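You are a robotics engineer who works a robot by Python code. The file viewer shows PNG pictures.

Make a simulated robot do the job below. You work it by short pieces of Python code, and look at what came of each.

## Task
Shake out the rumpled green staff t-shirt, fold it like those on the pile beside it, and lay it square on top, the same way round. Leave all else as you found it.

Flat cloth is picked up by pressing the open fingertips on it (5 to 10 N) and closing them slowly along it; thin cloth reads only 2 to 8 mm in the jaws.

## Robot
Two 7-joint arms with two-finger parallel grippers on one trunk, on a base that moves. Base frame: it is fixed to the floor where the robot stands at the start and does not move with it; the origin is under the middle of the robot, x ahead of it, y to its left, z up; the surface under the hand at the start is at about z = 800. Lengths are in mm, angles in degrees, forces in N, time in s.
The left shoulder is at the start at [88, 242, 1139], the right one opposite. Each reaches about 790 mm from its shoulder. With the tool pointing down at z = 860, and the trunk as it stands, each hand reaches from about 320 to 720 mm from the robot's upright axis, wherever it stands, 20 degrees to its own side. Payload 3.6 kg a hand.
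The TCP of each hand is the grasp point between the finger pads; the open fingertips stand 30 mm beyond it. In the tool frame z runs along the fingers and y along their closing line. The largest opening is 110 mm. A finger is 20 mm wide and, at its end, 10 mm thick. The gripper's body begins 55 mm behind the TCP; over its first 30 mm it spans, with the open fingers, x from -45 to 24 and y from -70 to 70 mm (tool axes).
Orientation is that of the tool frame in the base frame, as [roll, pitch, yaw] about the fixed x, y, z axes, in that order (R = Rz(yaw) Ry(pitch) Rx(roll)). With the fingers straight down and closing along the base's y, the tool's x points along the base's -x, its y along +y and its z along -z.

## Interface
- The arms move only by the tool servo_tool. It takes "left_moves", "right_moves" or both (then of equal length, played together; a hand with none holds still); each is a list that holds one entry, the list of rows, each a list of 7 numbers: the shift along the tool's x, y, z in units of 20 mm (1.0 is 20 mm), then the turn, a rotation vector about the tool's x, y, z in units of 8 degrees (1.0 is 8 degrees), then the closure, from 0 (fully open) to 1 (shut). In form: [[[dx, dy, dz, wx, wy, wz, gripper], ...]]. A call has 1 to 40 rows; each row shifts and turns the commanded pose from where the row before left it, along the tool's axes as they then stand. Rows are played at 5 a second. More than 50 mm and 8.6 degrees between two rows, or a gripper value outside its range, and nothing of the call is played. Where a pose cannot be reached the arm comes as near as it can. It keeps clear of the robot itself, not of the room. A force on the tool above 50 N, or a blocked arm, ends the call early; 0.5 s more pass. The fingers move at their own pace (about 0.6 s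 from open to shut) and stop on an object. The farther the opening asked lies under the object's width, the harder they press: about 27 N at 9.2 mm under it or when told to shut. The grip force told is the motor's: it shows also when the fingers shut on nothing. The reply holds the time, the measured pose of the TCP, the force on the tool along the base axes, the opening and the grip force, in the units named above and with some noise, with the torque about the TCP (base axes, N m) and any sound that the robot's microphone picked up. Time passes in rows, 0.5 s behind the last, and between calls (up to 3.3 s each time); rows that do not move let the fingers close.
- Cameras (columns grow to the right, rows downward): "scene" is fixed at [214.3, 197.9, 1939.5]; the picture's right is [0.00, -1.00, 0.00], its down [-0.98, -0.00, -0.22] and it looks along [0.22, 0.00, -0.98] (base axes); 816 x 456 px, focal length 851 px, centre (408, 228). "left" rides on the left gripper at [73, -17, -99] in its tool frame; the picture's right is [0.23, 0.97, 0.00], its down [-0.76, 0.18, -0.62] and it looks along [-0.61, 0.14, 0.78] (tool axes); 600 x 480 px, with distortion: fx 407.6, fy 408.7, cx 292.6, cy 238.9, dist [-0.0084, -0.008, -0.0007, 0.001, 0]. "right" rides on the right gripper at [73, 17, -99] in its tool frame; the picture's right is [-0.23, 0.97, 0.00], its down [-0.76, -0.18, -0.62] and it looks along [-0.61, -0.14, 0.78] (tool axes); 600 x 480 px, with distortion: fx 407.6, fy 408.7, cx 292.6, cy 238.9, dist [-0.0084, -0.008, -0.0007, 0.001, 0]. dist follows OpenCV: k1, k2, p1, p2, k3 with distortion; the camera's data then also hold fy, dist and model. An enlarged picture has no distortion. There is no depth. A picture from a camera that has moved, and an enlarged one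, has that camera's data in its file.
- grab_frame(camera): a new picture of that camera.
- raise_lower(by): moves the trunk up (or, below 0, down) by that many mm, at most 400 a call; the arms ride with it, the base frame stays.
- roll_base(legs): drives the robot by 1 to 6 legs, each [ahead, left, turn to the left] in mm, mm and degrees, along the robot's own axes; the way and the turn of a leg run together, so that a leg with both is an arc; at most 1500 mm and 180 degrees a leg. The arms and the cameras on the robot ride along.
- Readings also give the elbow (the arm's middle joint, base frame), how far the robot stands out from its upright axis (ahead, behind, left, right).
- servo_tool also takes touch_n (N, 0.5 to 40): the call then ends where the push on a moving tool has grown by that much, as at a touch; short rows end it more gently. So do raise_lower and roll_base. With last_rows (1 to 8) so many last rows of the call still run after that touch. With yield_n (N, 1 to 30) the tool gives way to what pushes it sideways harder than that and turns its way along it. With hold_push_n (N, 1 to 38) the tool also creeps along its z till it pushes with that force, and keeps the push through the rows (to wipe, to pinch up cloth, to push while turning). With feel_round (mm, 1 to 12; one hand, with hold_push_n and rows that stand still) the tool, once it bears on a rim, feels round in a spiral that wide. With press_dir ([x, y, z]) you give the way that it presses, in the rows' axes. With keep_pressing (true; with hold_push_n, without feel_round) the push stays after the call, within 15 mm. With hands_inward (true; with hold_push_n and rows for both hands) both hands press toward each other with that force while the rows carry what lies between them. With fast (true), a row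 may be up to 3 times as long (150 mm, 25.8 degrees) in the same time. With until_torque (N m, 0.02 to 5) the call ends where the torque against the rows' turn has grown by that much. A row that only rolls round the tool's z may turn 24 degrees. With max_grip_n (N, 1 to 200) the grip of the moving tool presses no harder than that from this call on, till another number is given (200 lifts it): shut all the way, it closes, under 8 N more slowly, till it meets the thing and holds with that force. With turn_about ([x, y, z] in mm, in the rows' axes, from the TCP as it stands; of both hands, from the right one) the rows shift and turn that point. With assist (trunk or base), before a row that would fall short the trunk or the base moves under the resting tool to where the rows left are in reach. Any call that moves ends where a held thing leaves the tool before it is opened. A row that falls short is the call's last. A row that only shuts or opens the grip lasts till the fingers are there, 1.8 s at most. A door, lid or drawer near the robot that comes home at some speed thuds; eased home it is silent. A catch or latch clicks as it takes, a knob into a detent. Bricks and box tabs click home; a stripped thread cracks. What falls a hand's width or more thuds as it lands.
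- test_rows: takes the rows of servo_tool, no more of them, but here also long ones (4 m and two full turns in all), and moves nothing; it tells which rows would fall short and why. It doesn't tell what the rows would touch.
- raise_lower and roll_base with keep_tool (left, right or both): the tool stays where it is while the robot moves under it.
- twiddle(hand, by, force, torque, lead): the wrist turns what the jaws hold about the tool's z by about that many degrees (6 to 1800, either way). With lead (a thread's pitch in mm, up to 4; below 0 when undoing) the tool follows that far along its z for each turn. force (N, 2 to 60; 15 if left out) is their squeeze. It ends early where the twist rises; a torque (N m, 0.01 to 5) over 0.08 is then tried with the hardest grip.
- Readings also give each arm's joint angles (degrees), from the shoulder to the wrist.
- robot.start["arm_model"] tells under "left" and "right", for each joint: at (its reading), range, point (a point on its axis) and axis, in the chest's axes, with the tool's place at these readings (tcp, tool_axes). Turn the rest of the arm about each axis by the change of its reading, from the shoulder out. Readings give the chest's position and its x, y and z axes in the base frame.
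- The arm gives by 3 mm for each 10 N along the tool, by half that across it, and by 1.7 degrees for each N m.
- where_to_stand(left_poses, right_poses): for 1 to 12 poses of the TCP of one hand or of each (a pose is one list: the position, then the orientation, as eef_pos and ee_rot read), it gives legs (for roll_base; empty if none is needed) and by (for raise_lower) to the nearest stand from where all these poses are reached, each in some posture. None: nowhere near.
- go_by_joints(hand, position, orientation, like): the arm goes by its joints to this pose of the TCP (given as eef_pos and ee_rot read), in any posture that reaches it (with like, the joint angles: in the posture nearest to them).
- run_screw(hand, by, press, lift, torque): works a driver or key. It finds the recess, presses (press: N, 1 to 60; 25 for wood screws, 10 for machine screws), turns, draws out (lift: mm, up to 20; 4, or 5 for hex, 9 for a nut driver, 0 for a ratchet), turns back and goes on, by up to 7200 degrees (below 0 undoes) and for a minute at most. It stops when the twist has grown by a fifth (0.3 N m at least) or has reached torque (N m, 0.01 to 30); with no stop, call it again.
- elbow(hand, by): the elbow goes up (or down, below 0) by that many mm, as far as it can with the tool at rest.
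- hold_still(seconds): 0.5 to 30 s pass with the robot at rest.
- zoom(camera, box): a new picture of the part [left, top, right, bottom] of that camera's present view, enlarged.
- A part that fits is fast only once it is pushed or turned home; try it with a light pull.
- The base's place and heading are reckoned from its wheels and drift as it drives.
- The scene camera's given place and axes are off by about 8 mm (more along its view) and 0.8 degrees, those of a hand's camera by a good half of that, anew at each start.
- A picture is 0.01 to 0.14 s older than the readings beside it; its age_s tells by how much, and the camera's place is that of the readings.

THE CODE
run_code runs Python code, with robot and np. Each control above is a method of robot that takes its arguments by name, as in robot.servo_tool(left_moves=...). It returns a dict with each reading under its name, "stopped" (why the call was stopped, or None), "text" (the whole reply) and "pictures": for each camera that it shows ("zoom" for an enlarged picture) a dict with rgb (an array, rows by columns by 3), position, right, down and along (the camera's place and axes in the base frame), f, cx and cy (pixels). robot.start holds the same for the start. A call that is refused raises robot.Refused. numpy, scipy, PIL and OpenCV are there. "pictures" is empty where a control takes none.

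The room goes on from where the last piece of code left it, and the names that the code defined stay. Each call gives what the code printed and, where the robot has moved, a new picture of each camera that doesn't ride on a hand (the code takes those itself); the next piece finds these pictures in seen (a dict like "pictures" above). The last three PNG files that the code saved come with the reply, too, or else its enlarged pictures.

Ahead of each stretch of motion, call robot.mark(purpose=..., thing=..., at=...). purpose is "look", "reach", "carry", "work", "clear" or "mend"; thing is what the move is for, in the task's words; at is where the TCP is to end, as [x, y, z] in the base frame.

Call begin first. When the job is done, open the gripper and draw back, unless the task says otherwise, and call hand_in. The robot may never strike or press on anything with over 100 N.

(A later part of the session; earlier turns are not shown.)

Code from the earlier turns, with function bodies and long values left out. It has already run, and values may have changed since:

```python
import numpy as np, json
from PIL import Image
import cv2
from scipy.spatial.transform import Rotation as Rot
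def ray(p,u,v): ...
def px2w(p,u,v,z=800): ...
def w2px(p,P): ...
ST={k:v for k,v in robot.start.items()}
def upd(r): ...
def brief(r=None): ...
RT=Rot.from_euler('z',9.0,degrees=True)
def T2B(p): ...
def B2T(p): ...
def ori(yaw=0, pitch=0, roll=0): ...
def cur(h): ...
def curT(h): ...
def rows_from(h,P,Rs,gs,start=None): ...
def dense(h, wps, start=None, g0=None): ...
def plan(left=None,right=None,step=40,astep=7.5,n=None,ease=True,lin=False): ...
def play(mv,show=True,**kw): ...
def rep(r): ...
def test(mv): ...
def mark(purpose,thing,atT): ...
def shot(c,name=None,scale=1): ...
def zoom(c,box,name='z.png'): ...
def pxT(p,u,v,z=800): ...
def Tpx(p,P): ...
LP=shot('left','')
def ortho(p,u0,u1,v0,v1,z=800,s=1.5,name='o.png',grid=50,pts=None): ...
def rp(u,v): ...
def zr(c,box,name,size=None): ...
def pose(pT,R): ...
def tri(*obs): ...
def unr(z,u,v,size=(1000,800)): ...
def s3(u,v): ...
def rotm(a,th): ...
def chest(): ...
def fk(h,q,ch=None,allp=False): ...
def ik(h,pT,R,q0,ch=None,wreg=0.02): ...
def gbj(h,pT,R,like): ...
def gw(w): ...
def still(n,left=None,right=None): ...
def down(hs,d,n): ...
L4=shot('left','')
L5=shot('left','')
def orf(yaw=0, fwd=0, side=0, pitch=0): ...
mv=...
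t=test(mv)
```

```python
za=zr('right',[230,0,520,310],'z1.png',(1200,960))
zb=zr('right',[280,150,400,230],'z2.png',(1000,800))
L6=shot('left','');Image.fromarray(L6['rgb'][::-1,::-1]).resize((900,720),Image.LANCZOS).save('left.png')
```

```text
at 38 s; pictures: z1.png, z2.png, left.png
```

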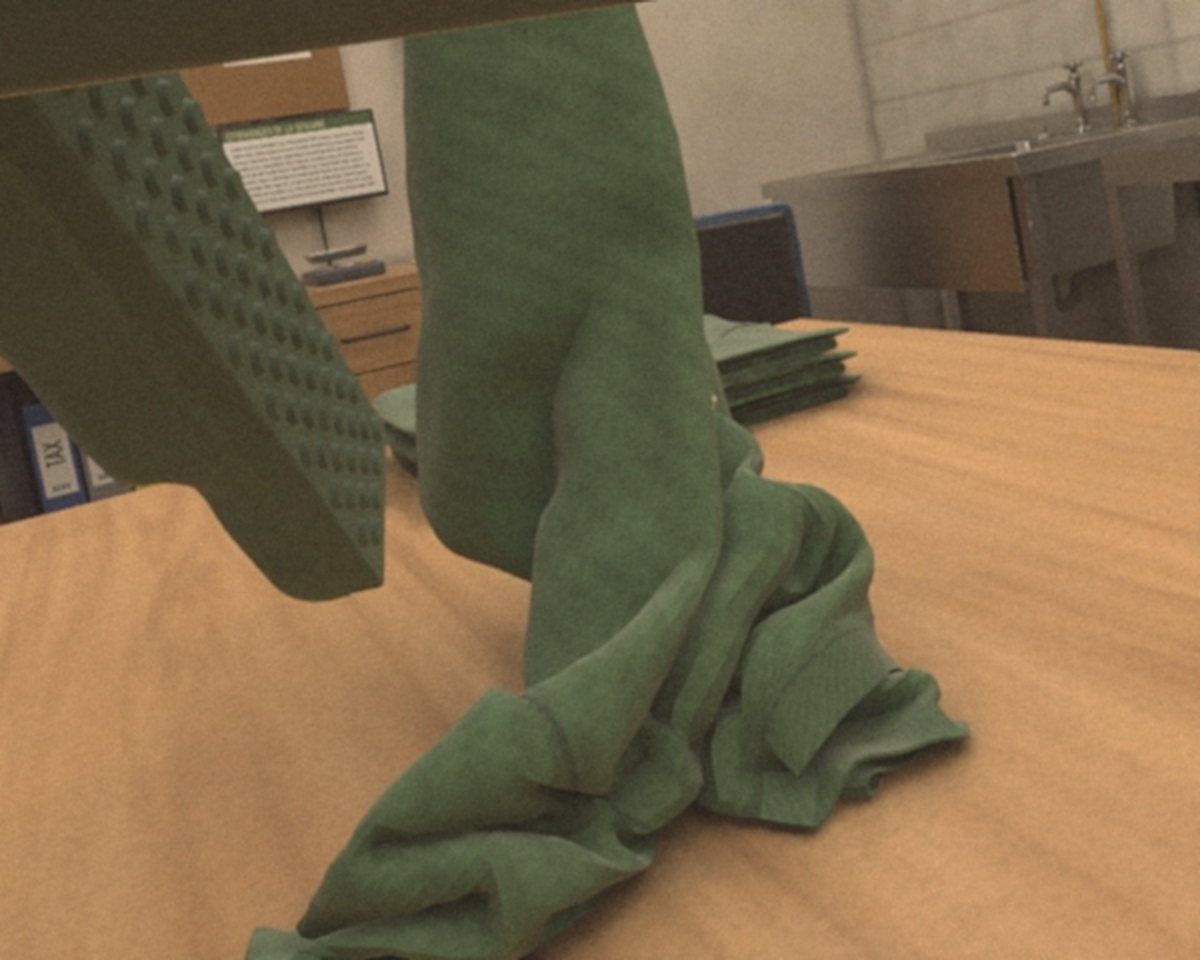

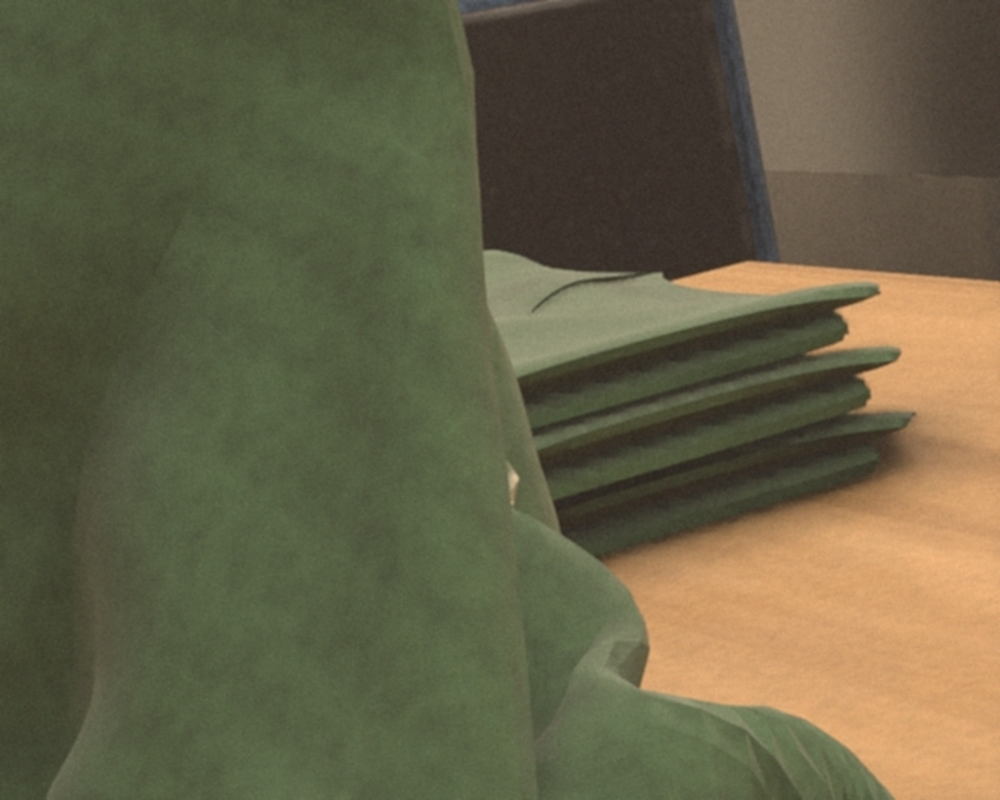

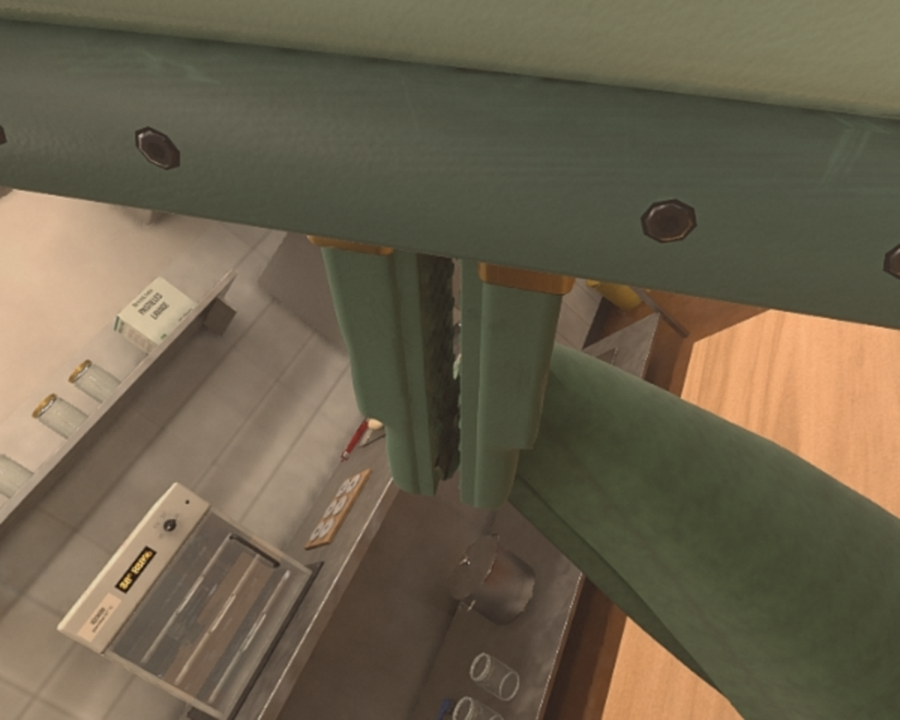

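```python
print('pile far right top',tri(unr(zb,876,288),(LP,*rp(942,592))))
print('neck point',tri(unr(zb,662,273),(LP,*rp(697,481))))
print('pile bottom',pxT(*unr(zb,878,468)),pxT(*unr(zb,600,556)))
zs=zoom('scene',[250,150,400,310],'')
Image.fromarray(zs['rgb'][:,158:658]).resize((1000,912),Image.LANCZOS).save('z1.png')
zc=zr('right',[300,0,490,130],'z2.png',(1200,960))
zs2=zoom('scene',[260,170,400,250],'')
Image.fromarray(zs2['rgb']).resize((1224,684),Image.LANCZOS).save('z3.png')
```

```text
pile far right top (array([898.2, 697. , 855.5]), [2.1, 2.1])
neck point (array([930.5, 908.5, 841.2]), [4.3, 4.3])
pile bottom [902.3 719.2 800. ] [805.4 713.6 800. ]
at 38 s; pictures: z1.png, z2.png, z3.png
```

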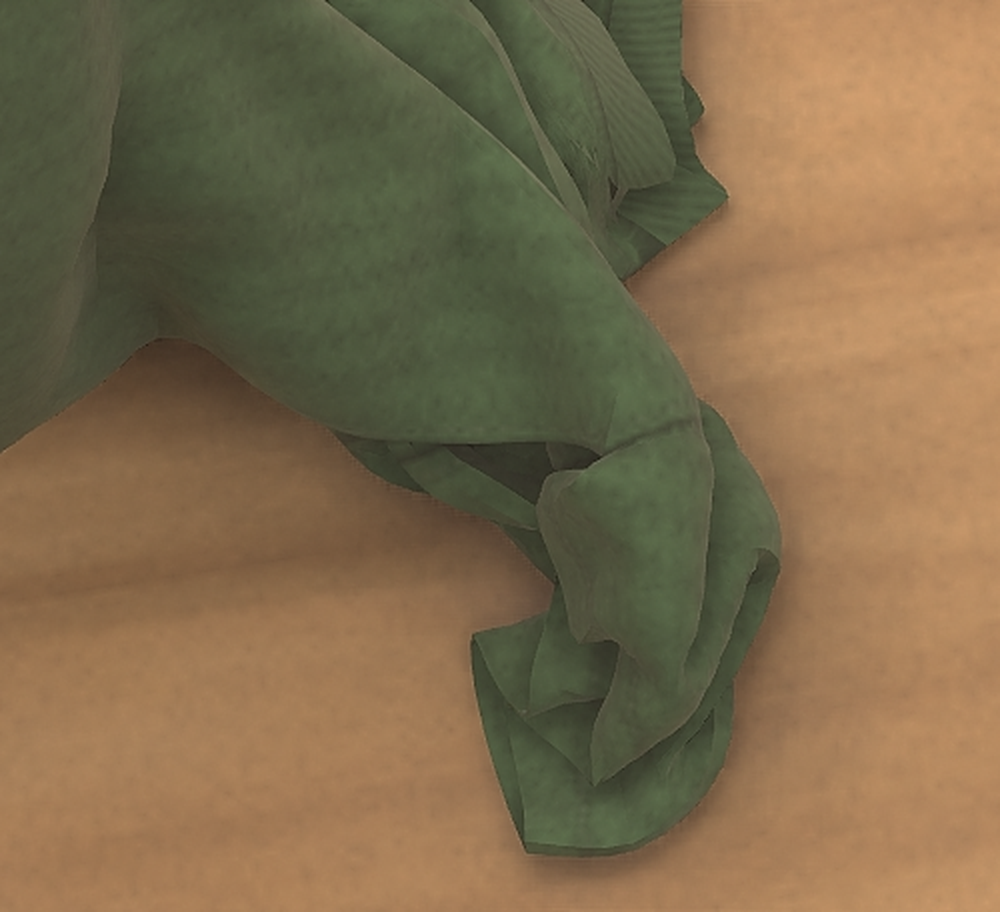

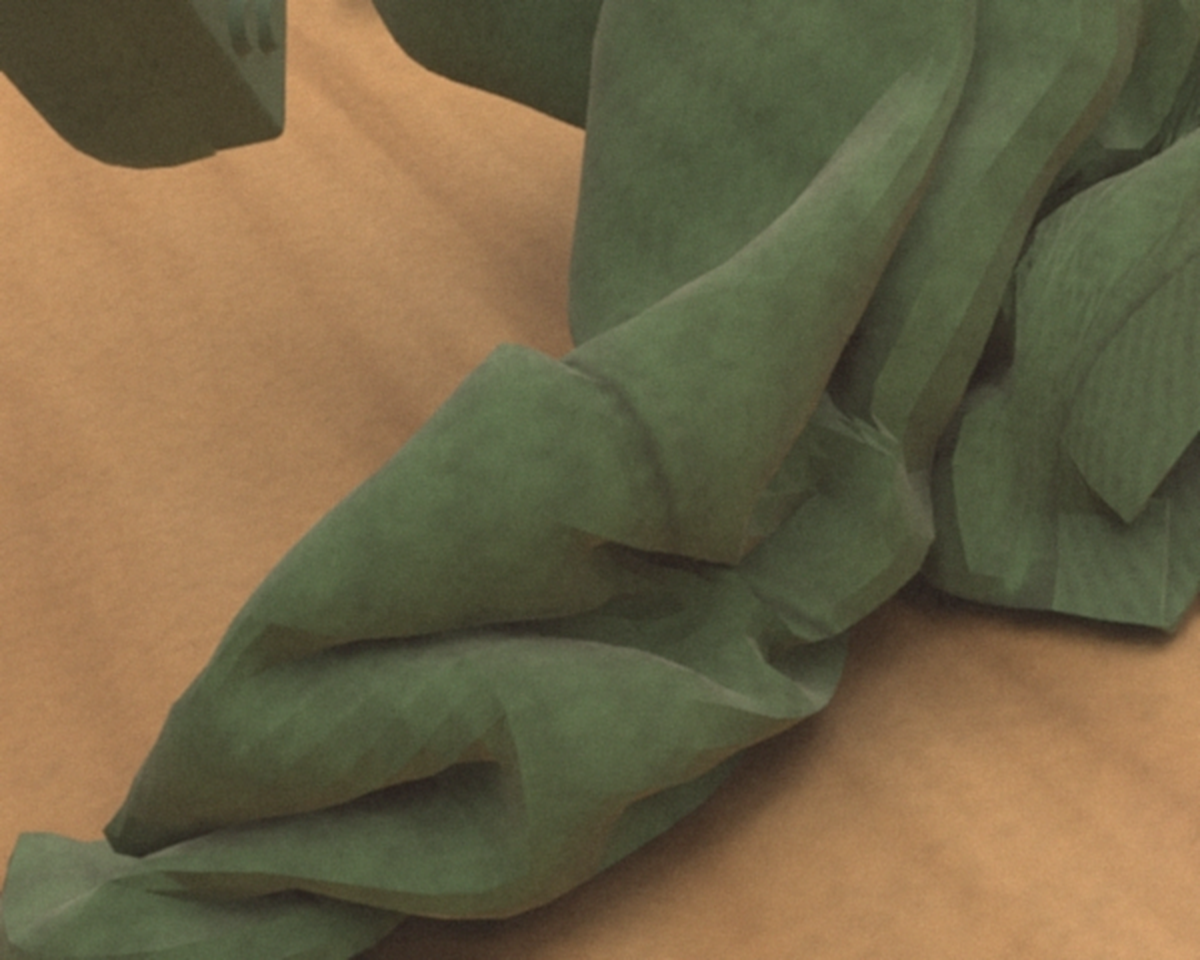

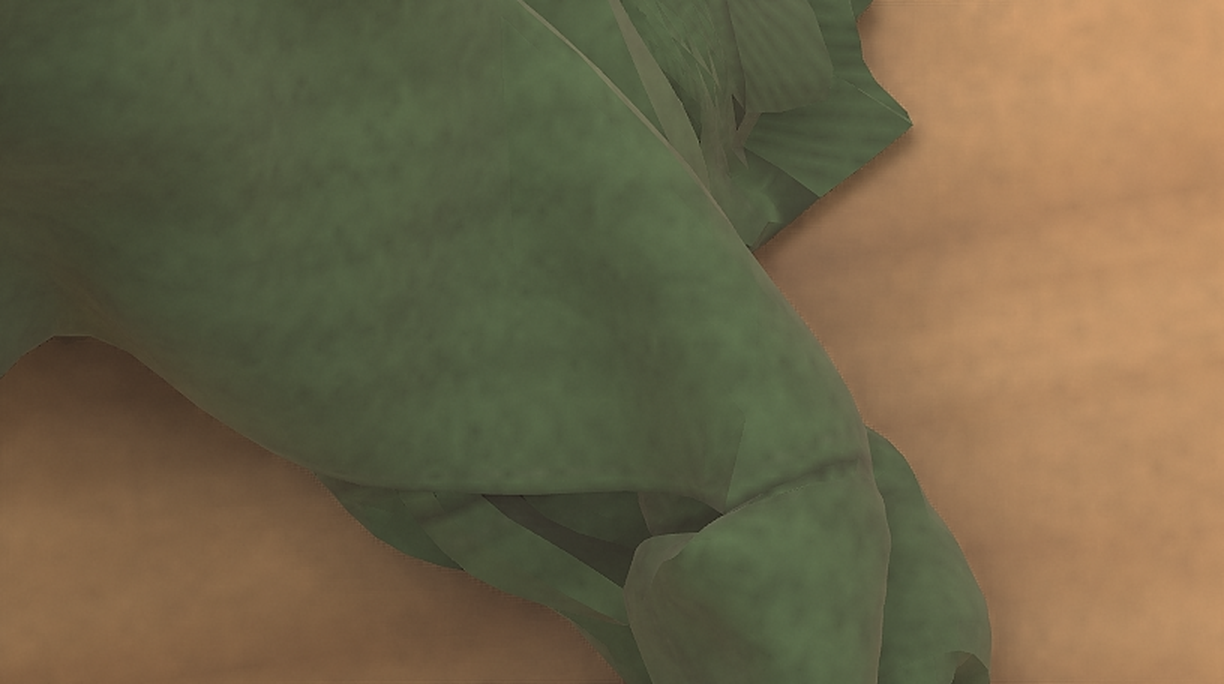

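```python
mark('work','rumpled t-shirt (lift it clear)',[560,420,1700])
r=upd(robot.raise_lower(by=350)); rep(r); print(r['chest position'],r['chest axes'],r['trunk travel left (down, up)'],r['stands out'])
R6=shot('right','');Image.fromarray(R6['rgb'][::-1,::-1]).resize((1000,800),Image.LANCZOS).save('right.png')
z=zoom('scene',[0,0,450,300],'z.png')
```

```text
t 43.1 stopped: None
  left T [ 561.   419.6 1699.4] rot [125.4, 8.1, 104.9] F [0.0, 0.6, -1.3] w 4.7 gf 26.5 J [116.2, 36.6, -66.9, 80.7, 102.1, -110.5, -4.9] elT [ 260.2  581.3 1617.1]
  right T [ 479.5  -60.3 1349. ] rot [-179.6, 48.3, -102.8] F [0.3, -0.5, -0.4] w 110.0 gf 0.1 J [58.0, 61.0, -50.2, 102.8, 125.1, -74.2, -15.9] elT [ 177.6 -328.8 1415. ]
[-22.2, 174.0, 1490.6] [[0.988, 0.1543, -0.0072], [-0.1543, 0.988, 0.0002], [0.0072, 0.0009, 1.0]] [-605.0, 158.0] [590.0, 290.0, 480.0, 580.0]
at 45 s; pictures: scene, right.png, z.png
```

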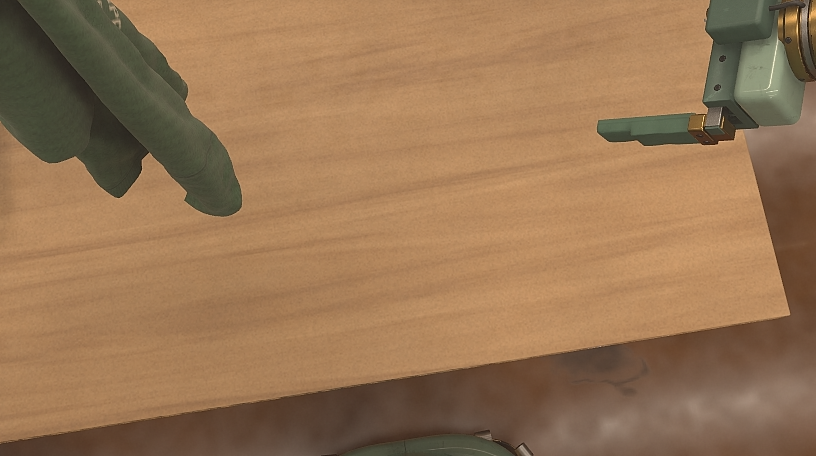

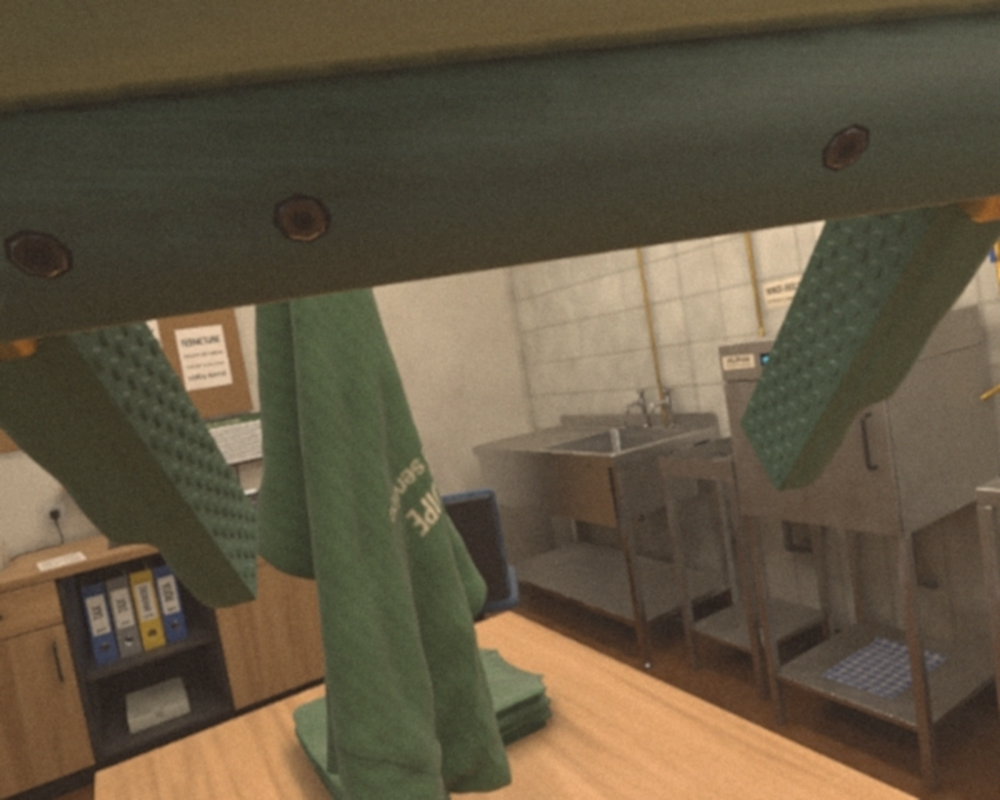

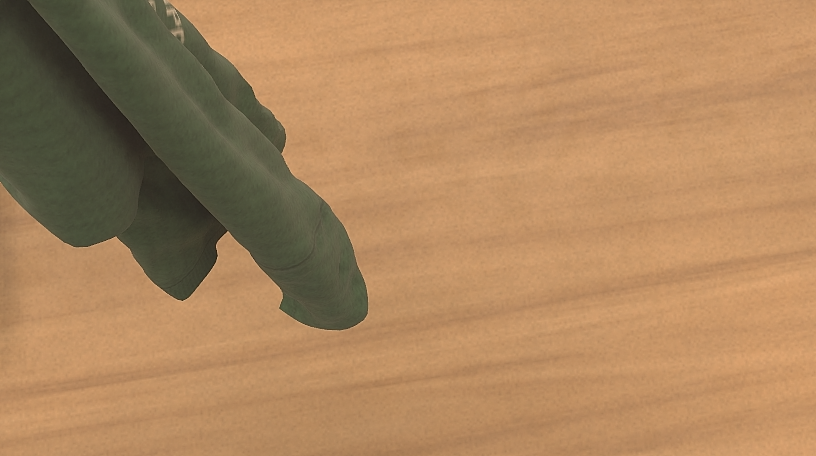

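```python
zd=zr('right',[220,0,520,310],'z1.png',(1200,960))
ze=zr('right',[320,100,480,230],'z2.png',(1200,960))
zf=zoom('scene',[0,60,270,230],''); Image.fromarray(zf['rgb']).resize((1224,684),Image.LANCZOS).save('z3.png')
```

```text
at 45 s; pictures: z1.png, z2.png, z3.png
```

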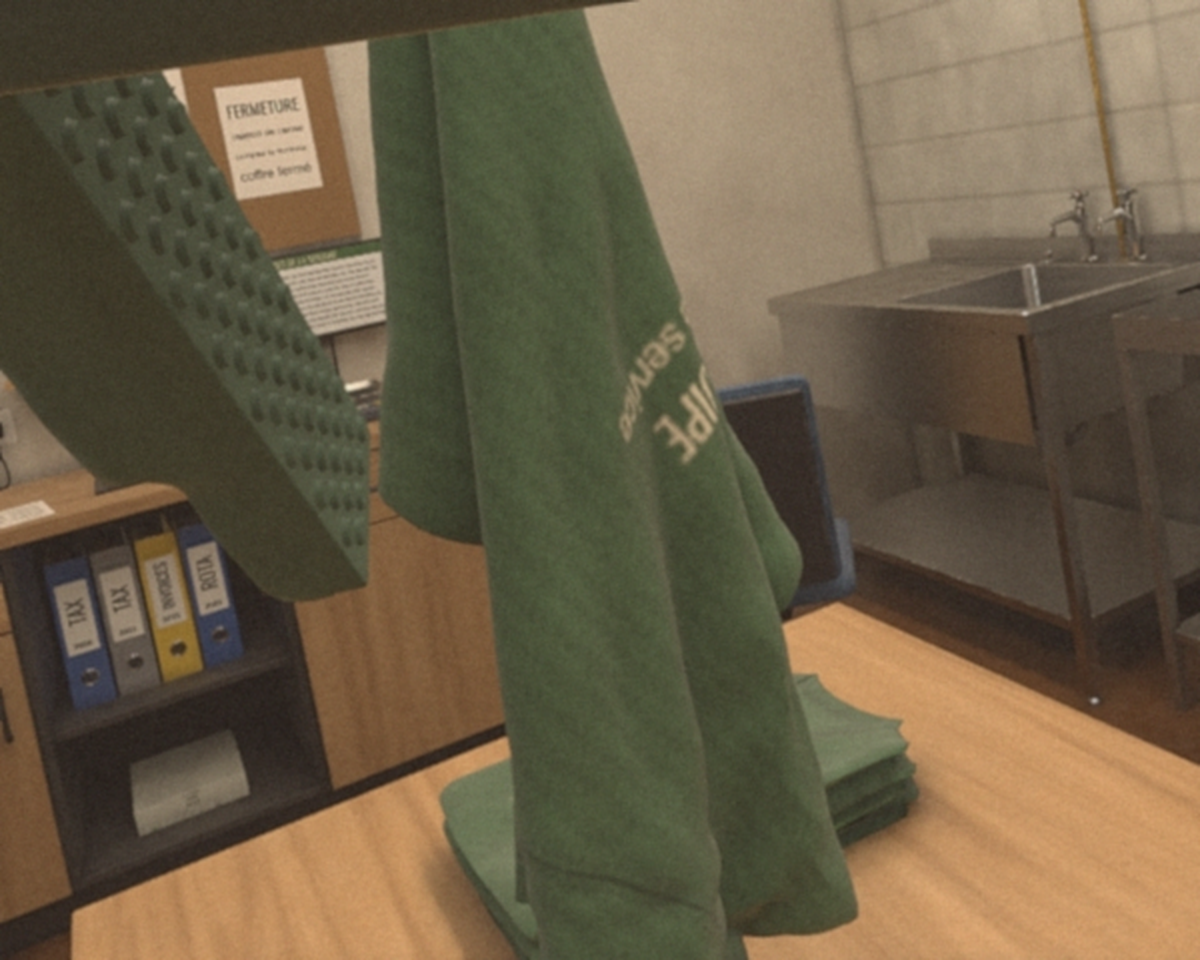

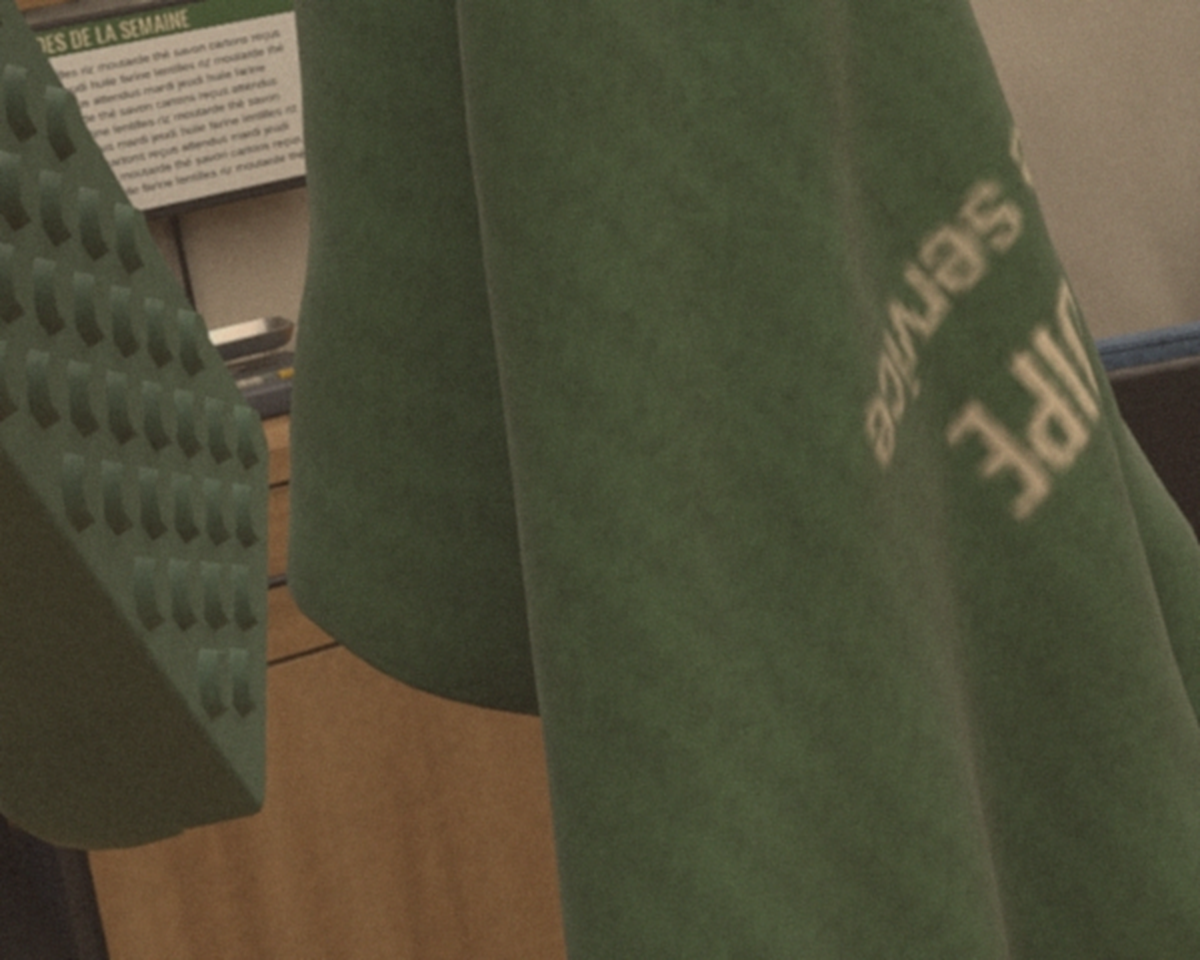

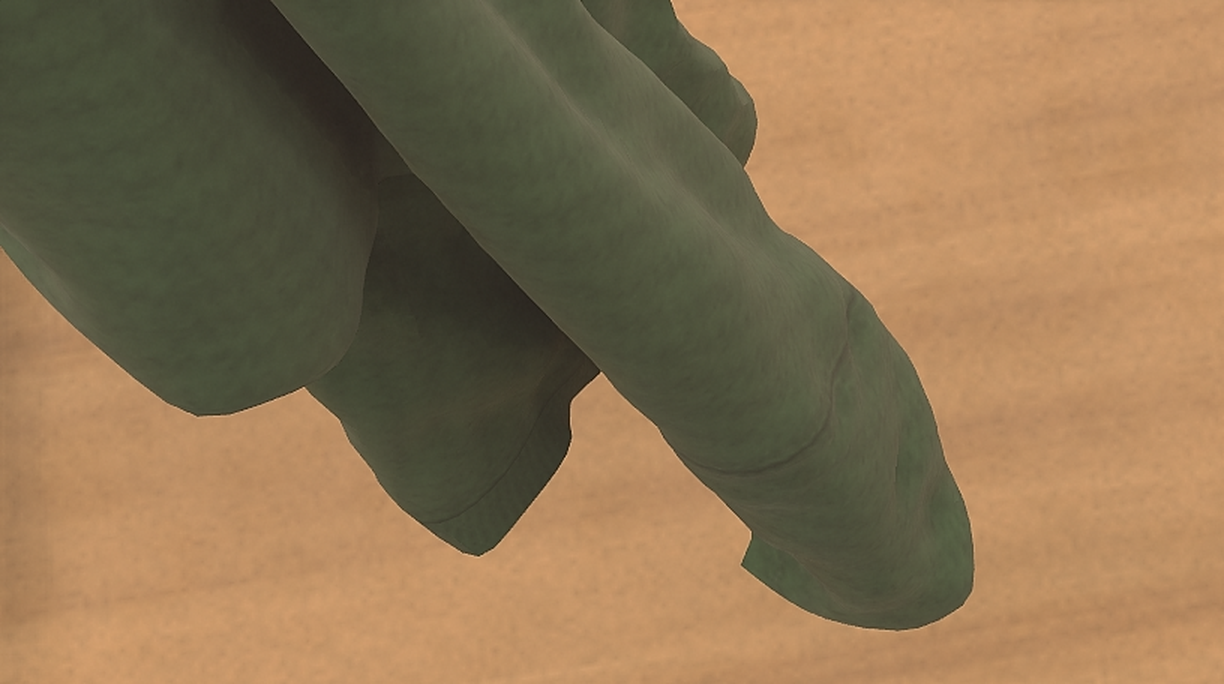

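```python
def sc(z,u,v,size): 
    H,W=z['rgb'].shape[:2]; return (z,(u+.5)*W/size[0]-.5,(v+.5)*H/size[1]-.5)
A=fk('left',ST['left_joint angles']); tip=B2T(cur('left')[0]+cur('left')[1].apply([0,0,18])); print(tip)
X,e=tri(unr(ze,292,595,(1200,960)),sc(zf,200,415,(1224,684))); print(X,e,np.linalg.norm(X-tip))
X,e=tri(unr(ze,540,715,(1200,960)),sc(zf,345,350,(1224,684))); print(X,e,np.linalg.norm(X-tip))
X,e=tri(unr(zd,686,462,(1200,960)),(z,180,38)); print(X,e,np.linalg.norm(X-tip))
X,e=tri(unr(zd,600,872,(1200,960)),sc(zf,790,460,(1224,684))); print(X,e,np.linalg.norm(X-tip))
print('pile neck',tri(unr(zd,900,718,(1200,960)),(LP,*rp(868,545))),tri(unr(zd,818,675,(1200,960)),(LP,*rp(697,481))))
print('pile nl',tri(unr(zd,441,800,(1200,960)),(LP,*rp(357,750))))
zg=zoom('scene',[0,70,140,180],''); 
im=zg['rgb'].astype(float); im=np.clip((im-30)*2.6,0,255).astype(np.uint8)
Image.fromarray(im).resize((1224,684),Image.LANCZOS).save('z3.png')
zh=zoom('right',[390,130,460,290],''); im=zh['rgb'][::-1,::-1].astype(float); im=np.clip((cv2.GaussianBlur(im,(0,0),1.2)-30)*3,0,255).astype(np.uint8)
Image.fromarray(im).resize((1200,960),Image.LANCZOS).save('z2.png')
```

```text
[ 575.8  419.6 1689.1]
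[ 503.3  435.5 1233.7] [1.2, 1.2] 461.41006517481907
[ 533.1  414.9 1200.4] [8.0, 8.0] 490.53993332157336
[ 627.6  369.4 1223.3] [0.1, 0.1] 471.2995099174168
[ 536.9  345.6 1070.1] [10.4, 10.4] 624.5871144303258
pile neck (array([929.1, 759.7, 846.6]), [3.8, 3.8]) (array([930.9, 910. , 840.3]), [3.8, 3.8])
pile nl (array([580.4, 961.9, 849.5]), [0.0, 0.0])
at 45 s; pictures: z3.png, z2.png
```

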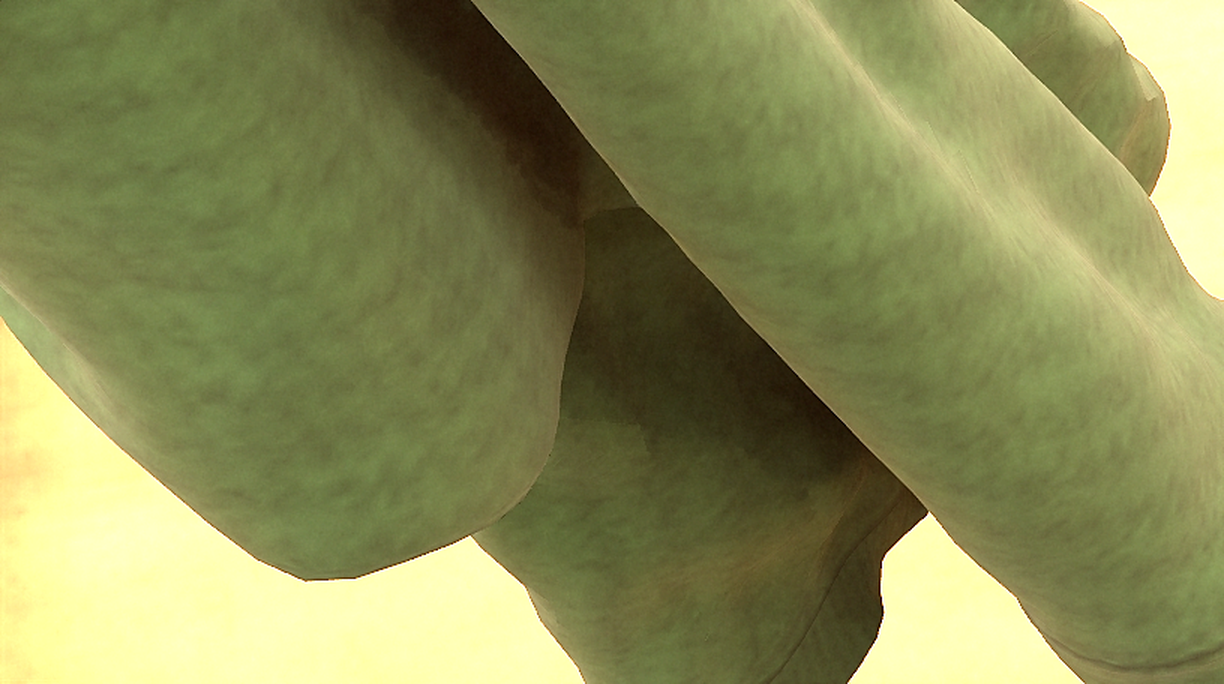

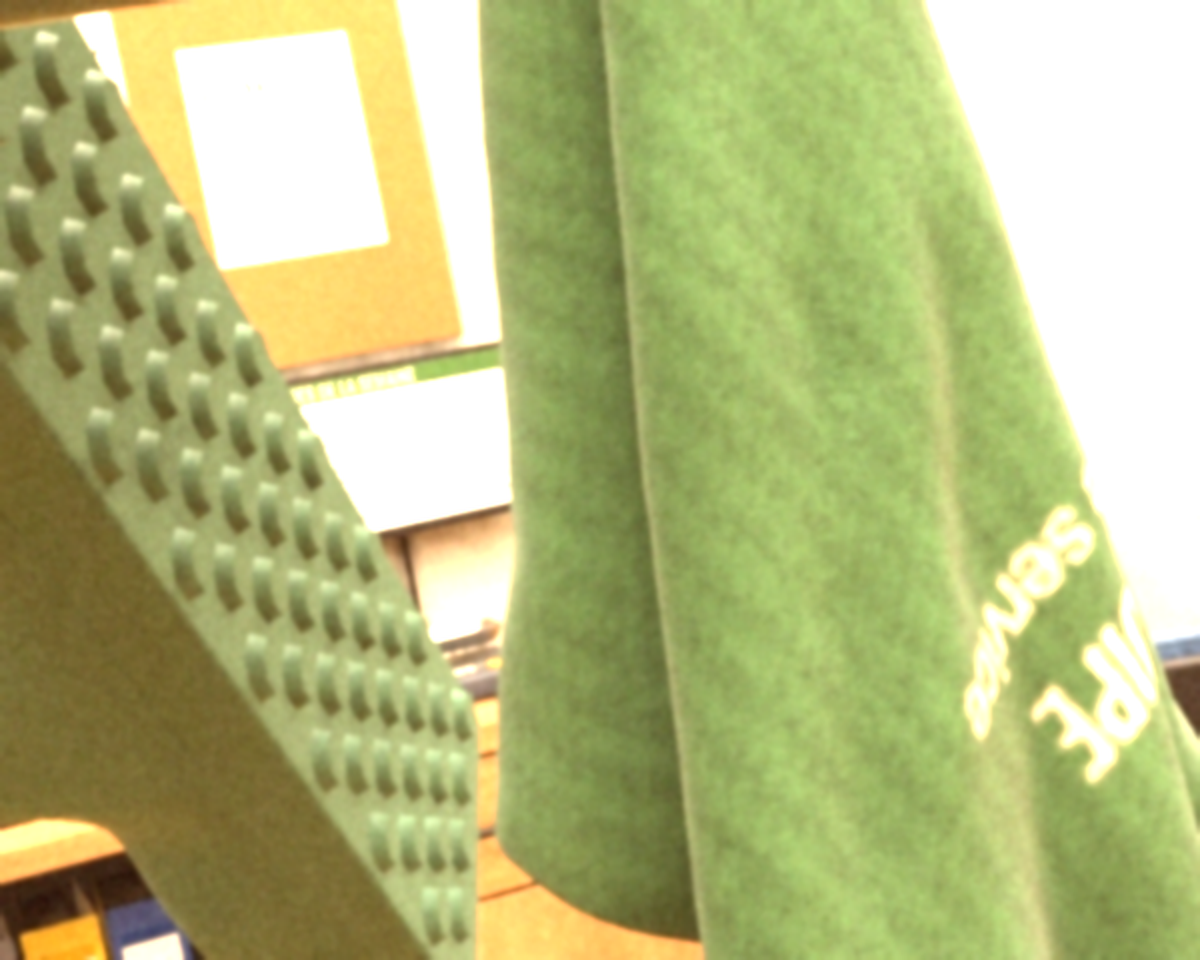

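```python
mv=plan(left=[([490,375,1680],orf(-35,25)),([445,330,1665],orf(50,8))],right=[([450,-65,1325],ori(78,52)),([420,-70,1300],ori(88,55))],step=30,astep=6.5)
t=test(mv)
if 'every row' in t['text']:
    mark('work','hanging t-shirt (turn its hem to the right hand)',[445,330,1665])
    r=play(mv)
    R7=shot('right','');Image.fromarray(R7['rgb'][::-1,::-1]).resize((1000,800),Image.LANCZOS).save('right.png')
```

```text
23 rows: left hand would fall short: row 17, 18, 19, 20, 21, 22 (row 17: joint 5 at its end (1 is at the shoulder); short by 5.0 mm and 5.0 degrees; another posture of the arm reaches the last pose; with assist the robot looks for a place from which the rows are in reach)
at 45 s; pictures: scene
```

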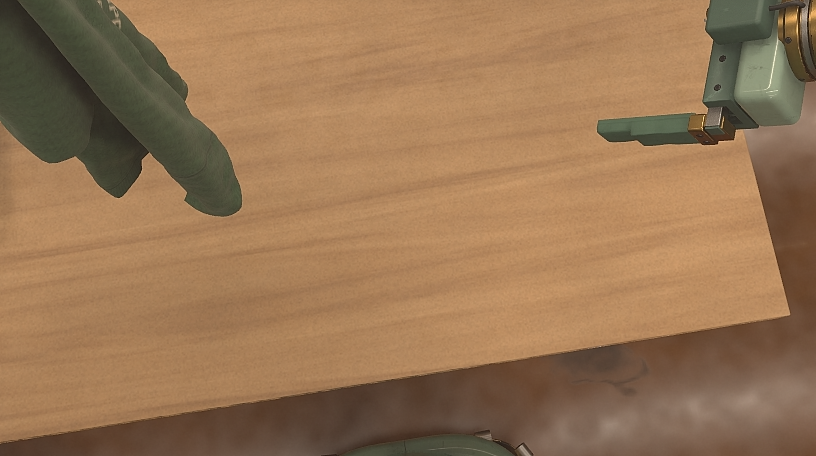

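```python
for fw,sd,zz,yw in((20,-10,1660,45),(25,-15,1660,45),(30,-20,1650,40)):
    mv=plan(left=[([500,375,1680],orf(-30,32,sd/2)),([470,320,zz],orf(yw,fw,sd))],right=[([450,-65,1325],ori(78,52)),([420,-70,1300],ori(86,55))],step=30,astep=6.5)
    t=test(mv)
    if 'every row' in t['text']:
        print(fw,sd,zz,yw)
        mark('work','hanging t-shirt (turn its hem to the right hand)',[470,320,zz])
        r=play(mv)
        R7=shot('right','');Image.fromarray(R7['rgb'][::-1,::-1]).resize((1000,800),Image.LANCZOS).save('right.png')
        break
```

```text
22 rows: every row is in reach
20 -10 1660 45
t 49.6 stopped: None
  left T [ 469.4  320.7 1660.4] rot [-158.4, 6.5, -123.1] F [0.4, 0.4, -1.5] w 4.3 gf 27.0 J [141.8, 26.9, -105.8, 73.3, 158.9, -110.0, 128.7] elT [ 213.1  533.3 1712.9]
  right T [ 419.   -70.2 1302. ] rot [179.8, 54.9, -85.4] F [0.5, -0.5, -0.5] w 110.0 gf 0.1 J [44.2, 65.0, -45.6, 102.2, 143.4, -78.4, -43.1] elT [ 142.6 -340.6 1396. ]
  > left joints allow a turn about the tool's z of: [340.0, -50.0]
  > right joints allow a turn about the tool's z of: [230.0, -190.0]
at 50 s; pictures: scene, right.png
```

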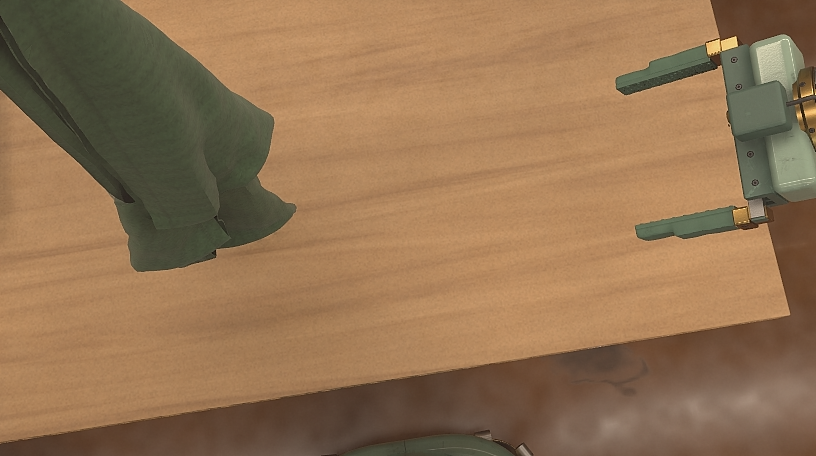

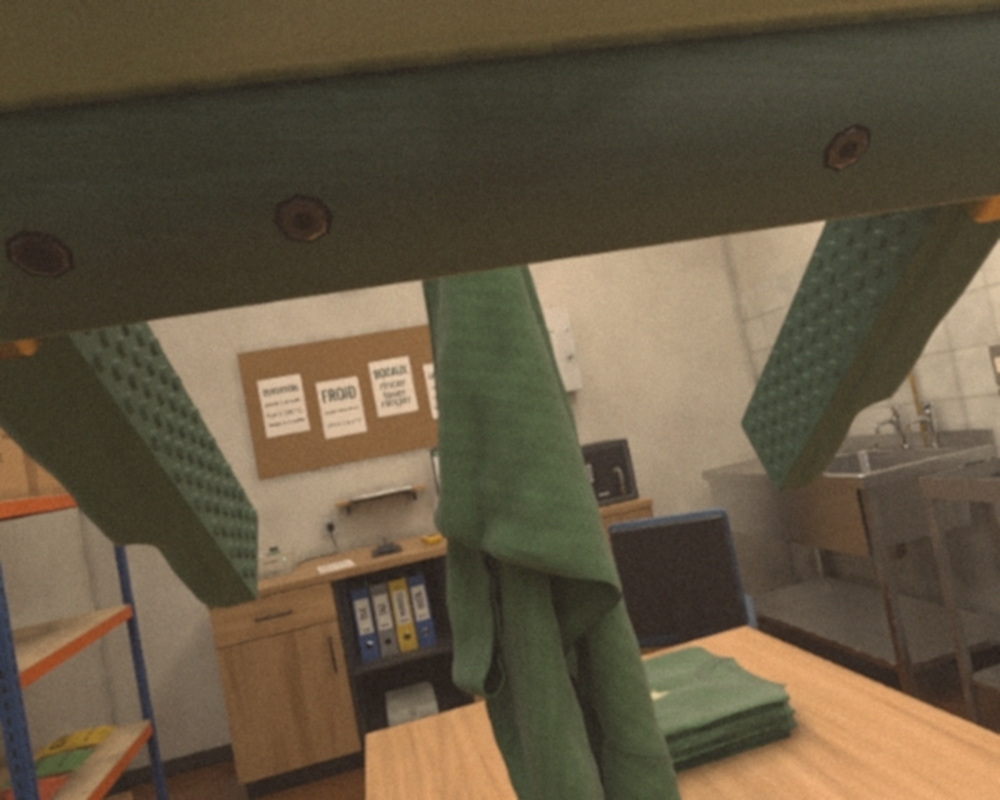

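```python
def enh(z,name,size,rot=False,gain=2.2,off=30):
    im=z['rgb'][::-1,::-1] if rot else z['rgb']
    im=np.clip((im.astype(float)-off)*gain,0,255).astype(np.uint8)
    Image.fromarray(im).resize(size,Image.LANCZOS).save(name)
za=zoom('scene',[0,30,310,290],''); enh(za,'z1.png',(1224,684))
zb=zoom('scene',[70,140,240,260],''); enh(zb,'z2.png',(1224,684))
zc=zoom('right',[210,50,370,250],''); enh(zc,'z3.png',(1200,960),True)
```

```text
at 52 s; pictures: z1.png, z2.png, z3.png
```

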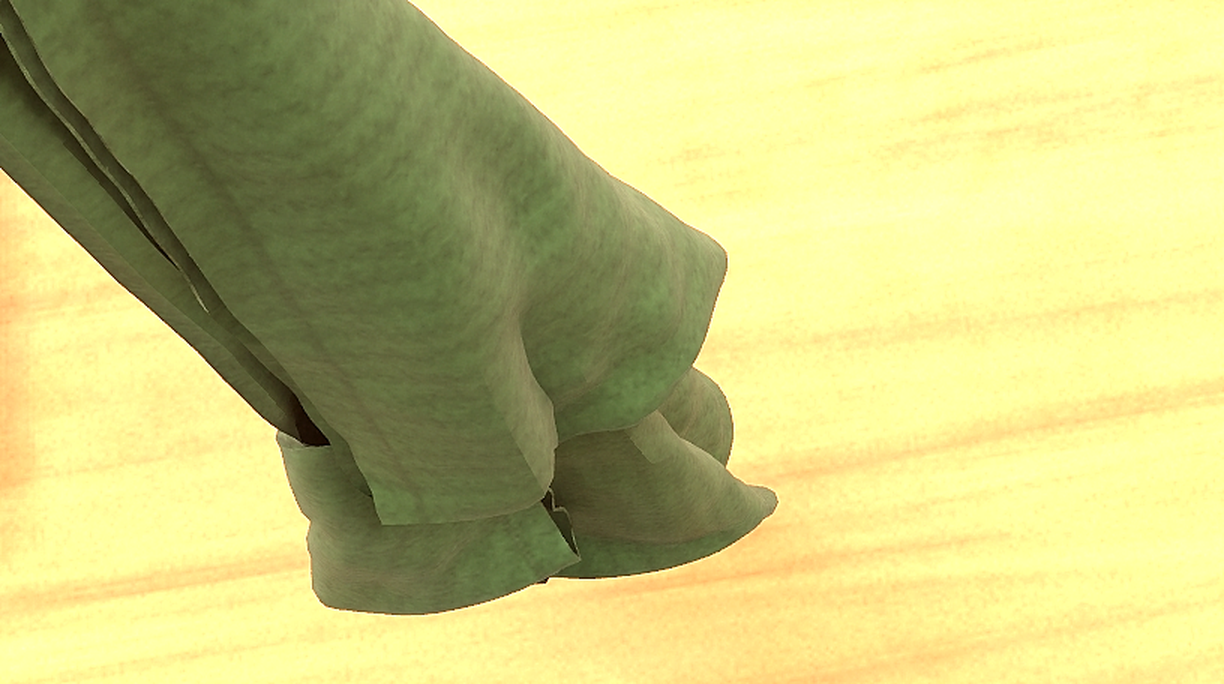

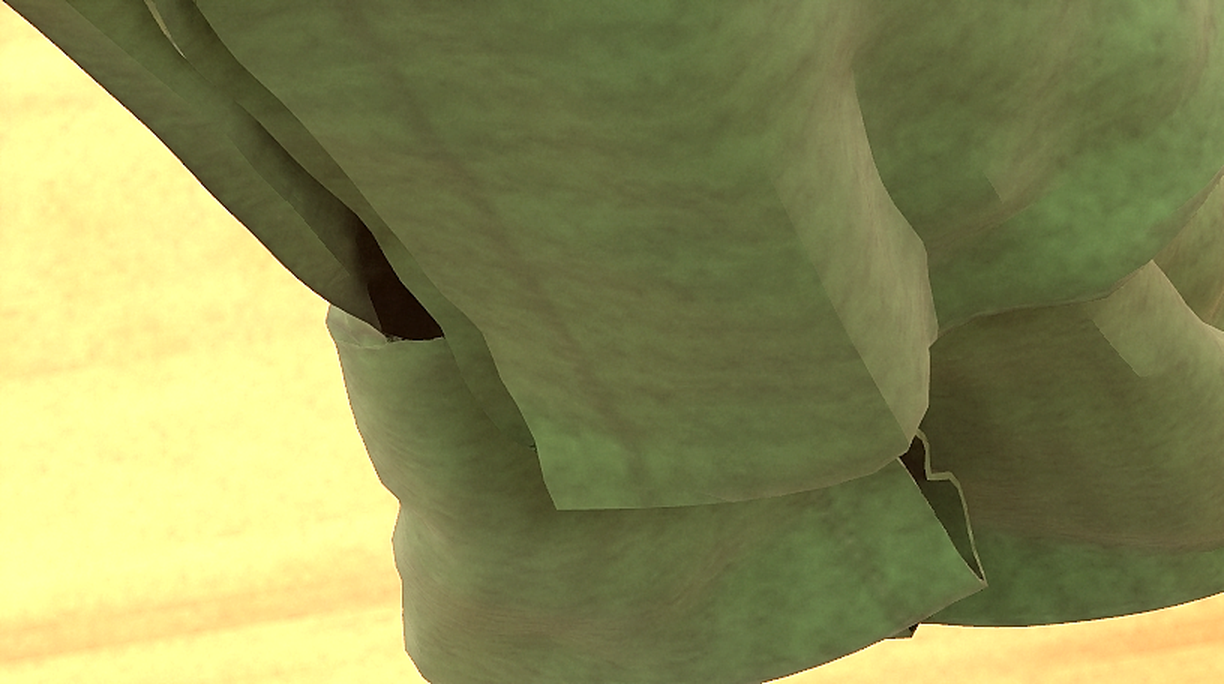

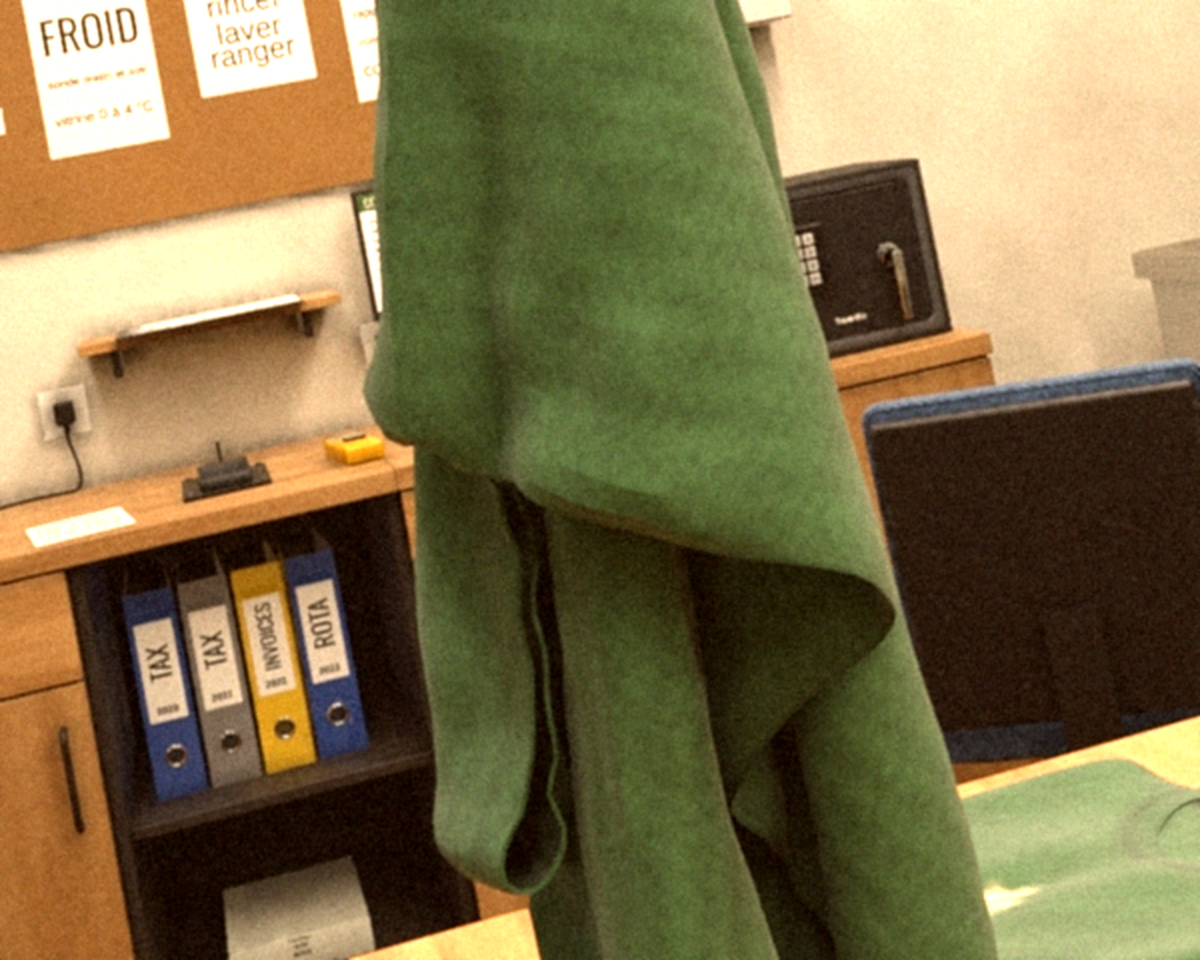

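```python
tip=B2T(cur('left')[0]+cur('left')[1].apply([0,0,18])); print(tip)
S=(1224,684);Q=(1200,960)
def along(obs,zs,other,size=Q):
    for zz in zs:
        X=pxT(*obs,zz); q=Tpx(other,X); H,W=other['rgb'].shape[:2]
        print('  ',X,round(np.linalg.norm(X-tip)),np.array([(W-1-q[0])*size[0]/W,(H-1-q[1])*size[1]/H]))
print('B');along(sc(zb,556,509,S),range(1190,1261,10),zc)
print('bend');along(sc(zb,915,440,S),range(1190,1261,10),zc)
print('mid');along(sc(zb,750,500,S),range(1190,1261,10),zc)
print('cuff corner',tri(sc(zb,985,585,S),unr(zc,528,893,Q)))
print('far corner',tri(sc(za,727,255,S),unr(zc,890,600,Q)))
print('sleeve low near');along(sc(za,400,613,S),range(1050,1150,15),zc)
print('sleeve top');along(sc(zb,390,340,S),range(1150,1260,15),zc)
```

```text
[ 475.6  317.7 1643.8]
B
   [ 442.6  371.1 1190. ] 458 [425.3 565.5]
   [ 439.9  368.3 1200. ] 448 [410.8 534.1]
   [ 437.3  365.5 1210. ] 438 [396.1 502.4]
   [ 434.6  362.7 1220. ] 428 [381.3 470.3]
   [ 431.9  359.9 1230. ] 418 [366.2 438. ]
   [ 429.3  357.1 1240. ] 408 [351.1 405.3]
   [ 426.6  354.3 1250. ] 399 [335.8 372.2]
   [ 423.9  351.5 1260. ] 389 [320.3 338.8]
bend
   [ 445.1  313.8 1190. ] 455 [462.3 601.7]
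   [ 442.4  311.7 1200. ] 445 [445.8 566.5]
   [ 439.7  309.7 1210. ] 435 [429.2 531.1]
   [ 437.   307.7 1220. ] 426 [412.5 495.3]
   [ 434.3  305.7 1230. ] 416 [395.5 459.3]
   [ 431.6  303.6 1240. ] 406 [378.5 422.9]
   [ 428.9  301.6 1250. ] 397 [361.3 386.2]
   [ 426.2  299.6 1260. ] 387 [343.9 349.2]
mid
   [ 439.4  340.6 1190. ] 456 [427.4 587.7]
   [ 436.7  338.2 1200. ] 446 [412.  554.4]
   [ 434.1  335.8 1210. ] 436 [396.5 520.7]
   [ 431.5  333.4 1220. ] 426 [380.8 486.7]
   [ 428.9  331.  1230. ] 417 [365.  452.3]
   [ 426.2  328.7 1240. ] 407 [349.  417.7]
   [ 423.6  326.3 1250. ] 397 [332.8 382.7]
   [ 421.   323.9 1260. ] 388 [316.5 347.4]
cuff corner (array([ 443.7,  320.3, 1111.7]), [5.0, 5.0])
far corner (array([ 529.3,  242.6, 1181.9]), [4.9, 4.9])
sleeve low near
   [ 442.3  406.1 1050. ] 601 [ 496.4 1013.1]
   [ 439.  402. 1065.] 586 [478.1 970.8]
   [ 435.6  397.9 1080. ] 571 [459.6 927.9]
   [ 432.2  393.8 1095. ] 556 [440.9 884.4]
   [ 428.9  389.6 1110. ] 541 [421.8 840.2]
   [ 425.5  385.5 1125. ] 526 [402.5 795.4]
   [ 422.1  381.4 1140. ] 511 [382.9 750. ]
sleeve top
   [ 486.6  407.3 1150. ] 502 [575.6 642.3]
   [ 481.9  402.6 1165. ] 486 [554.7 599.8]
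   [ 477.3  398.  1180. ] 471 [533.4 556.7]
   [ 472.7  393.3 1195. ] 455 [511.8 512.8]
   [ 468.   388.6 1210. ] 440 [489.8 468.2]
   [ 463.4  384.  1225. ] 424 [467.4 422.9]
   [ 458.7  379.3 1240. ] 409 [444.7 376.7]
   [ 454.1  374.6 1255. ] 394 [421.5 329.8]
at 52 s; pictures: none, as the robot has not moved
```

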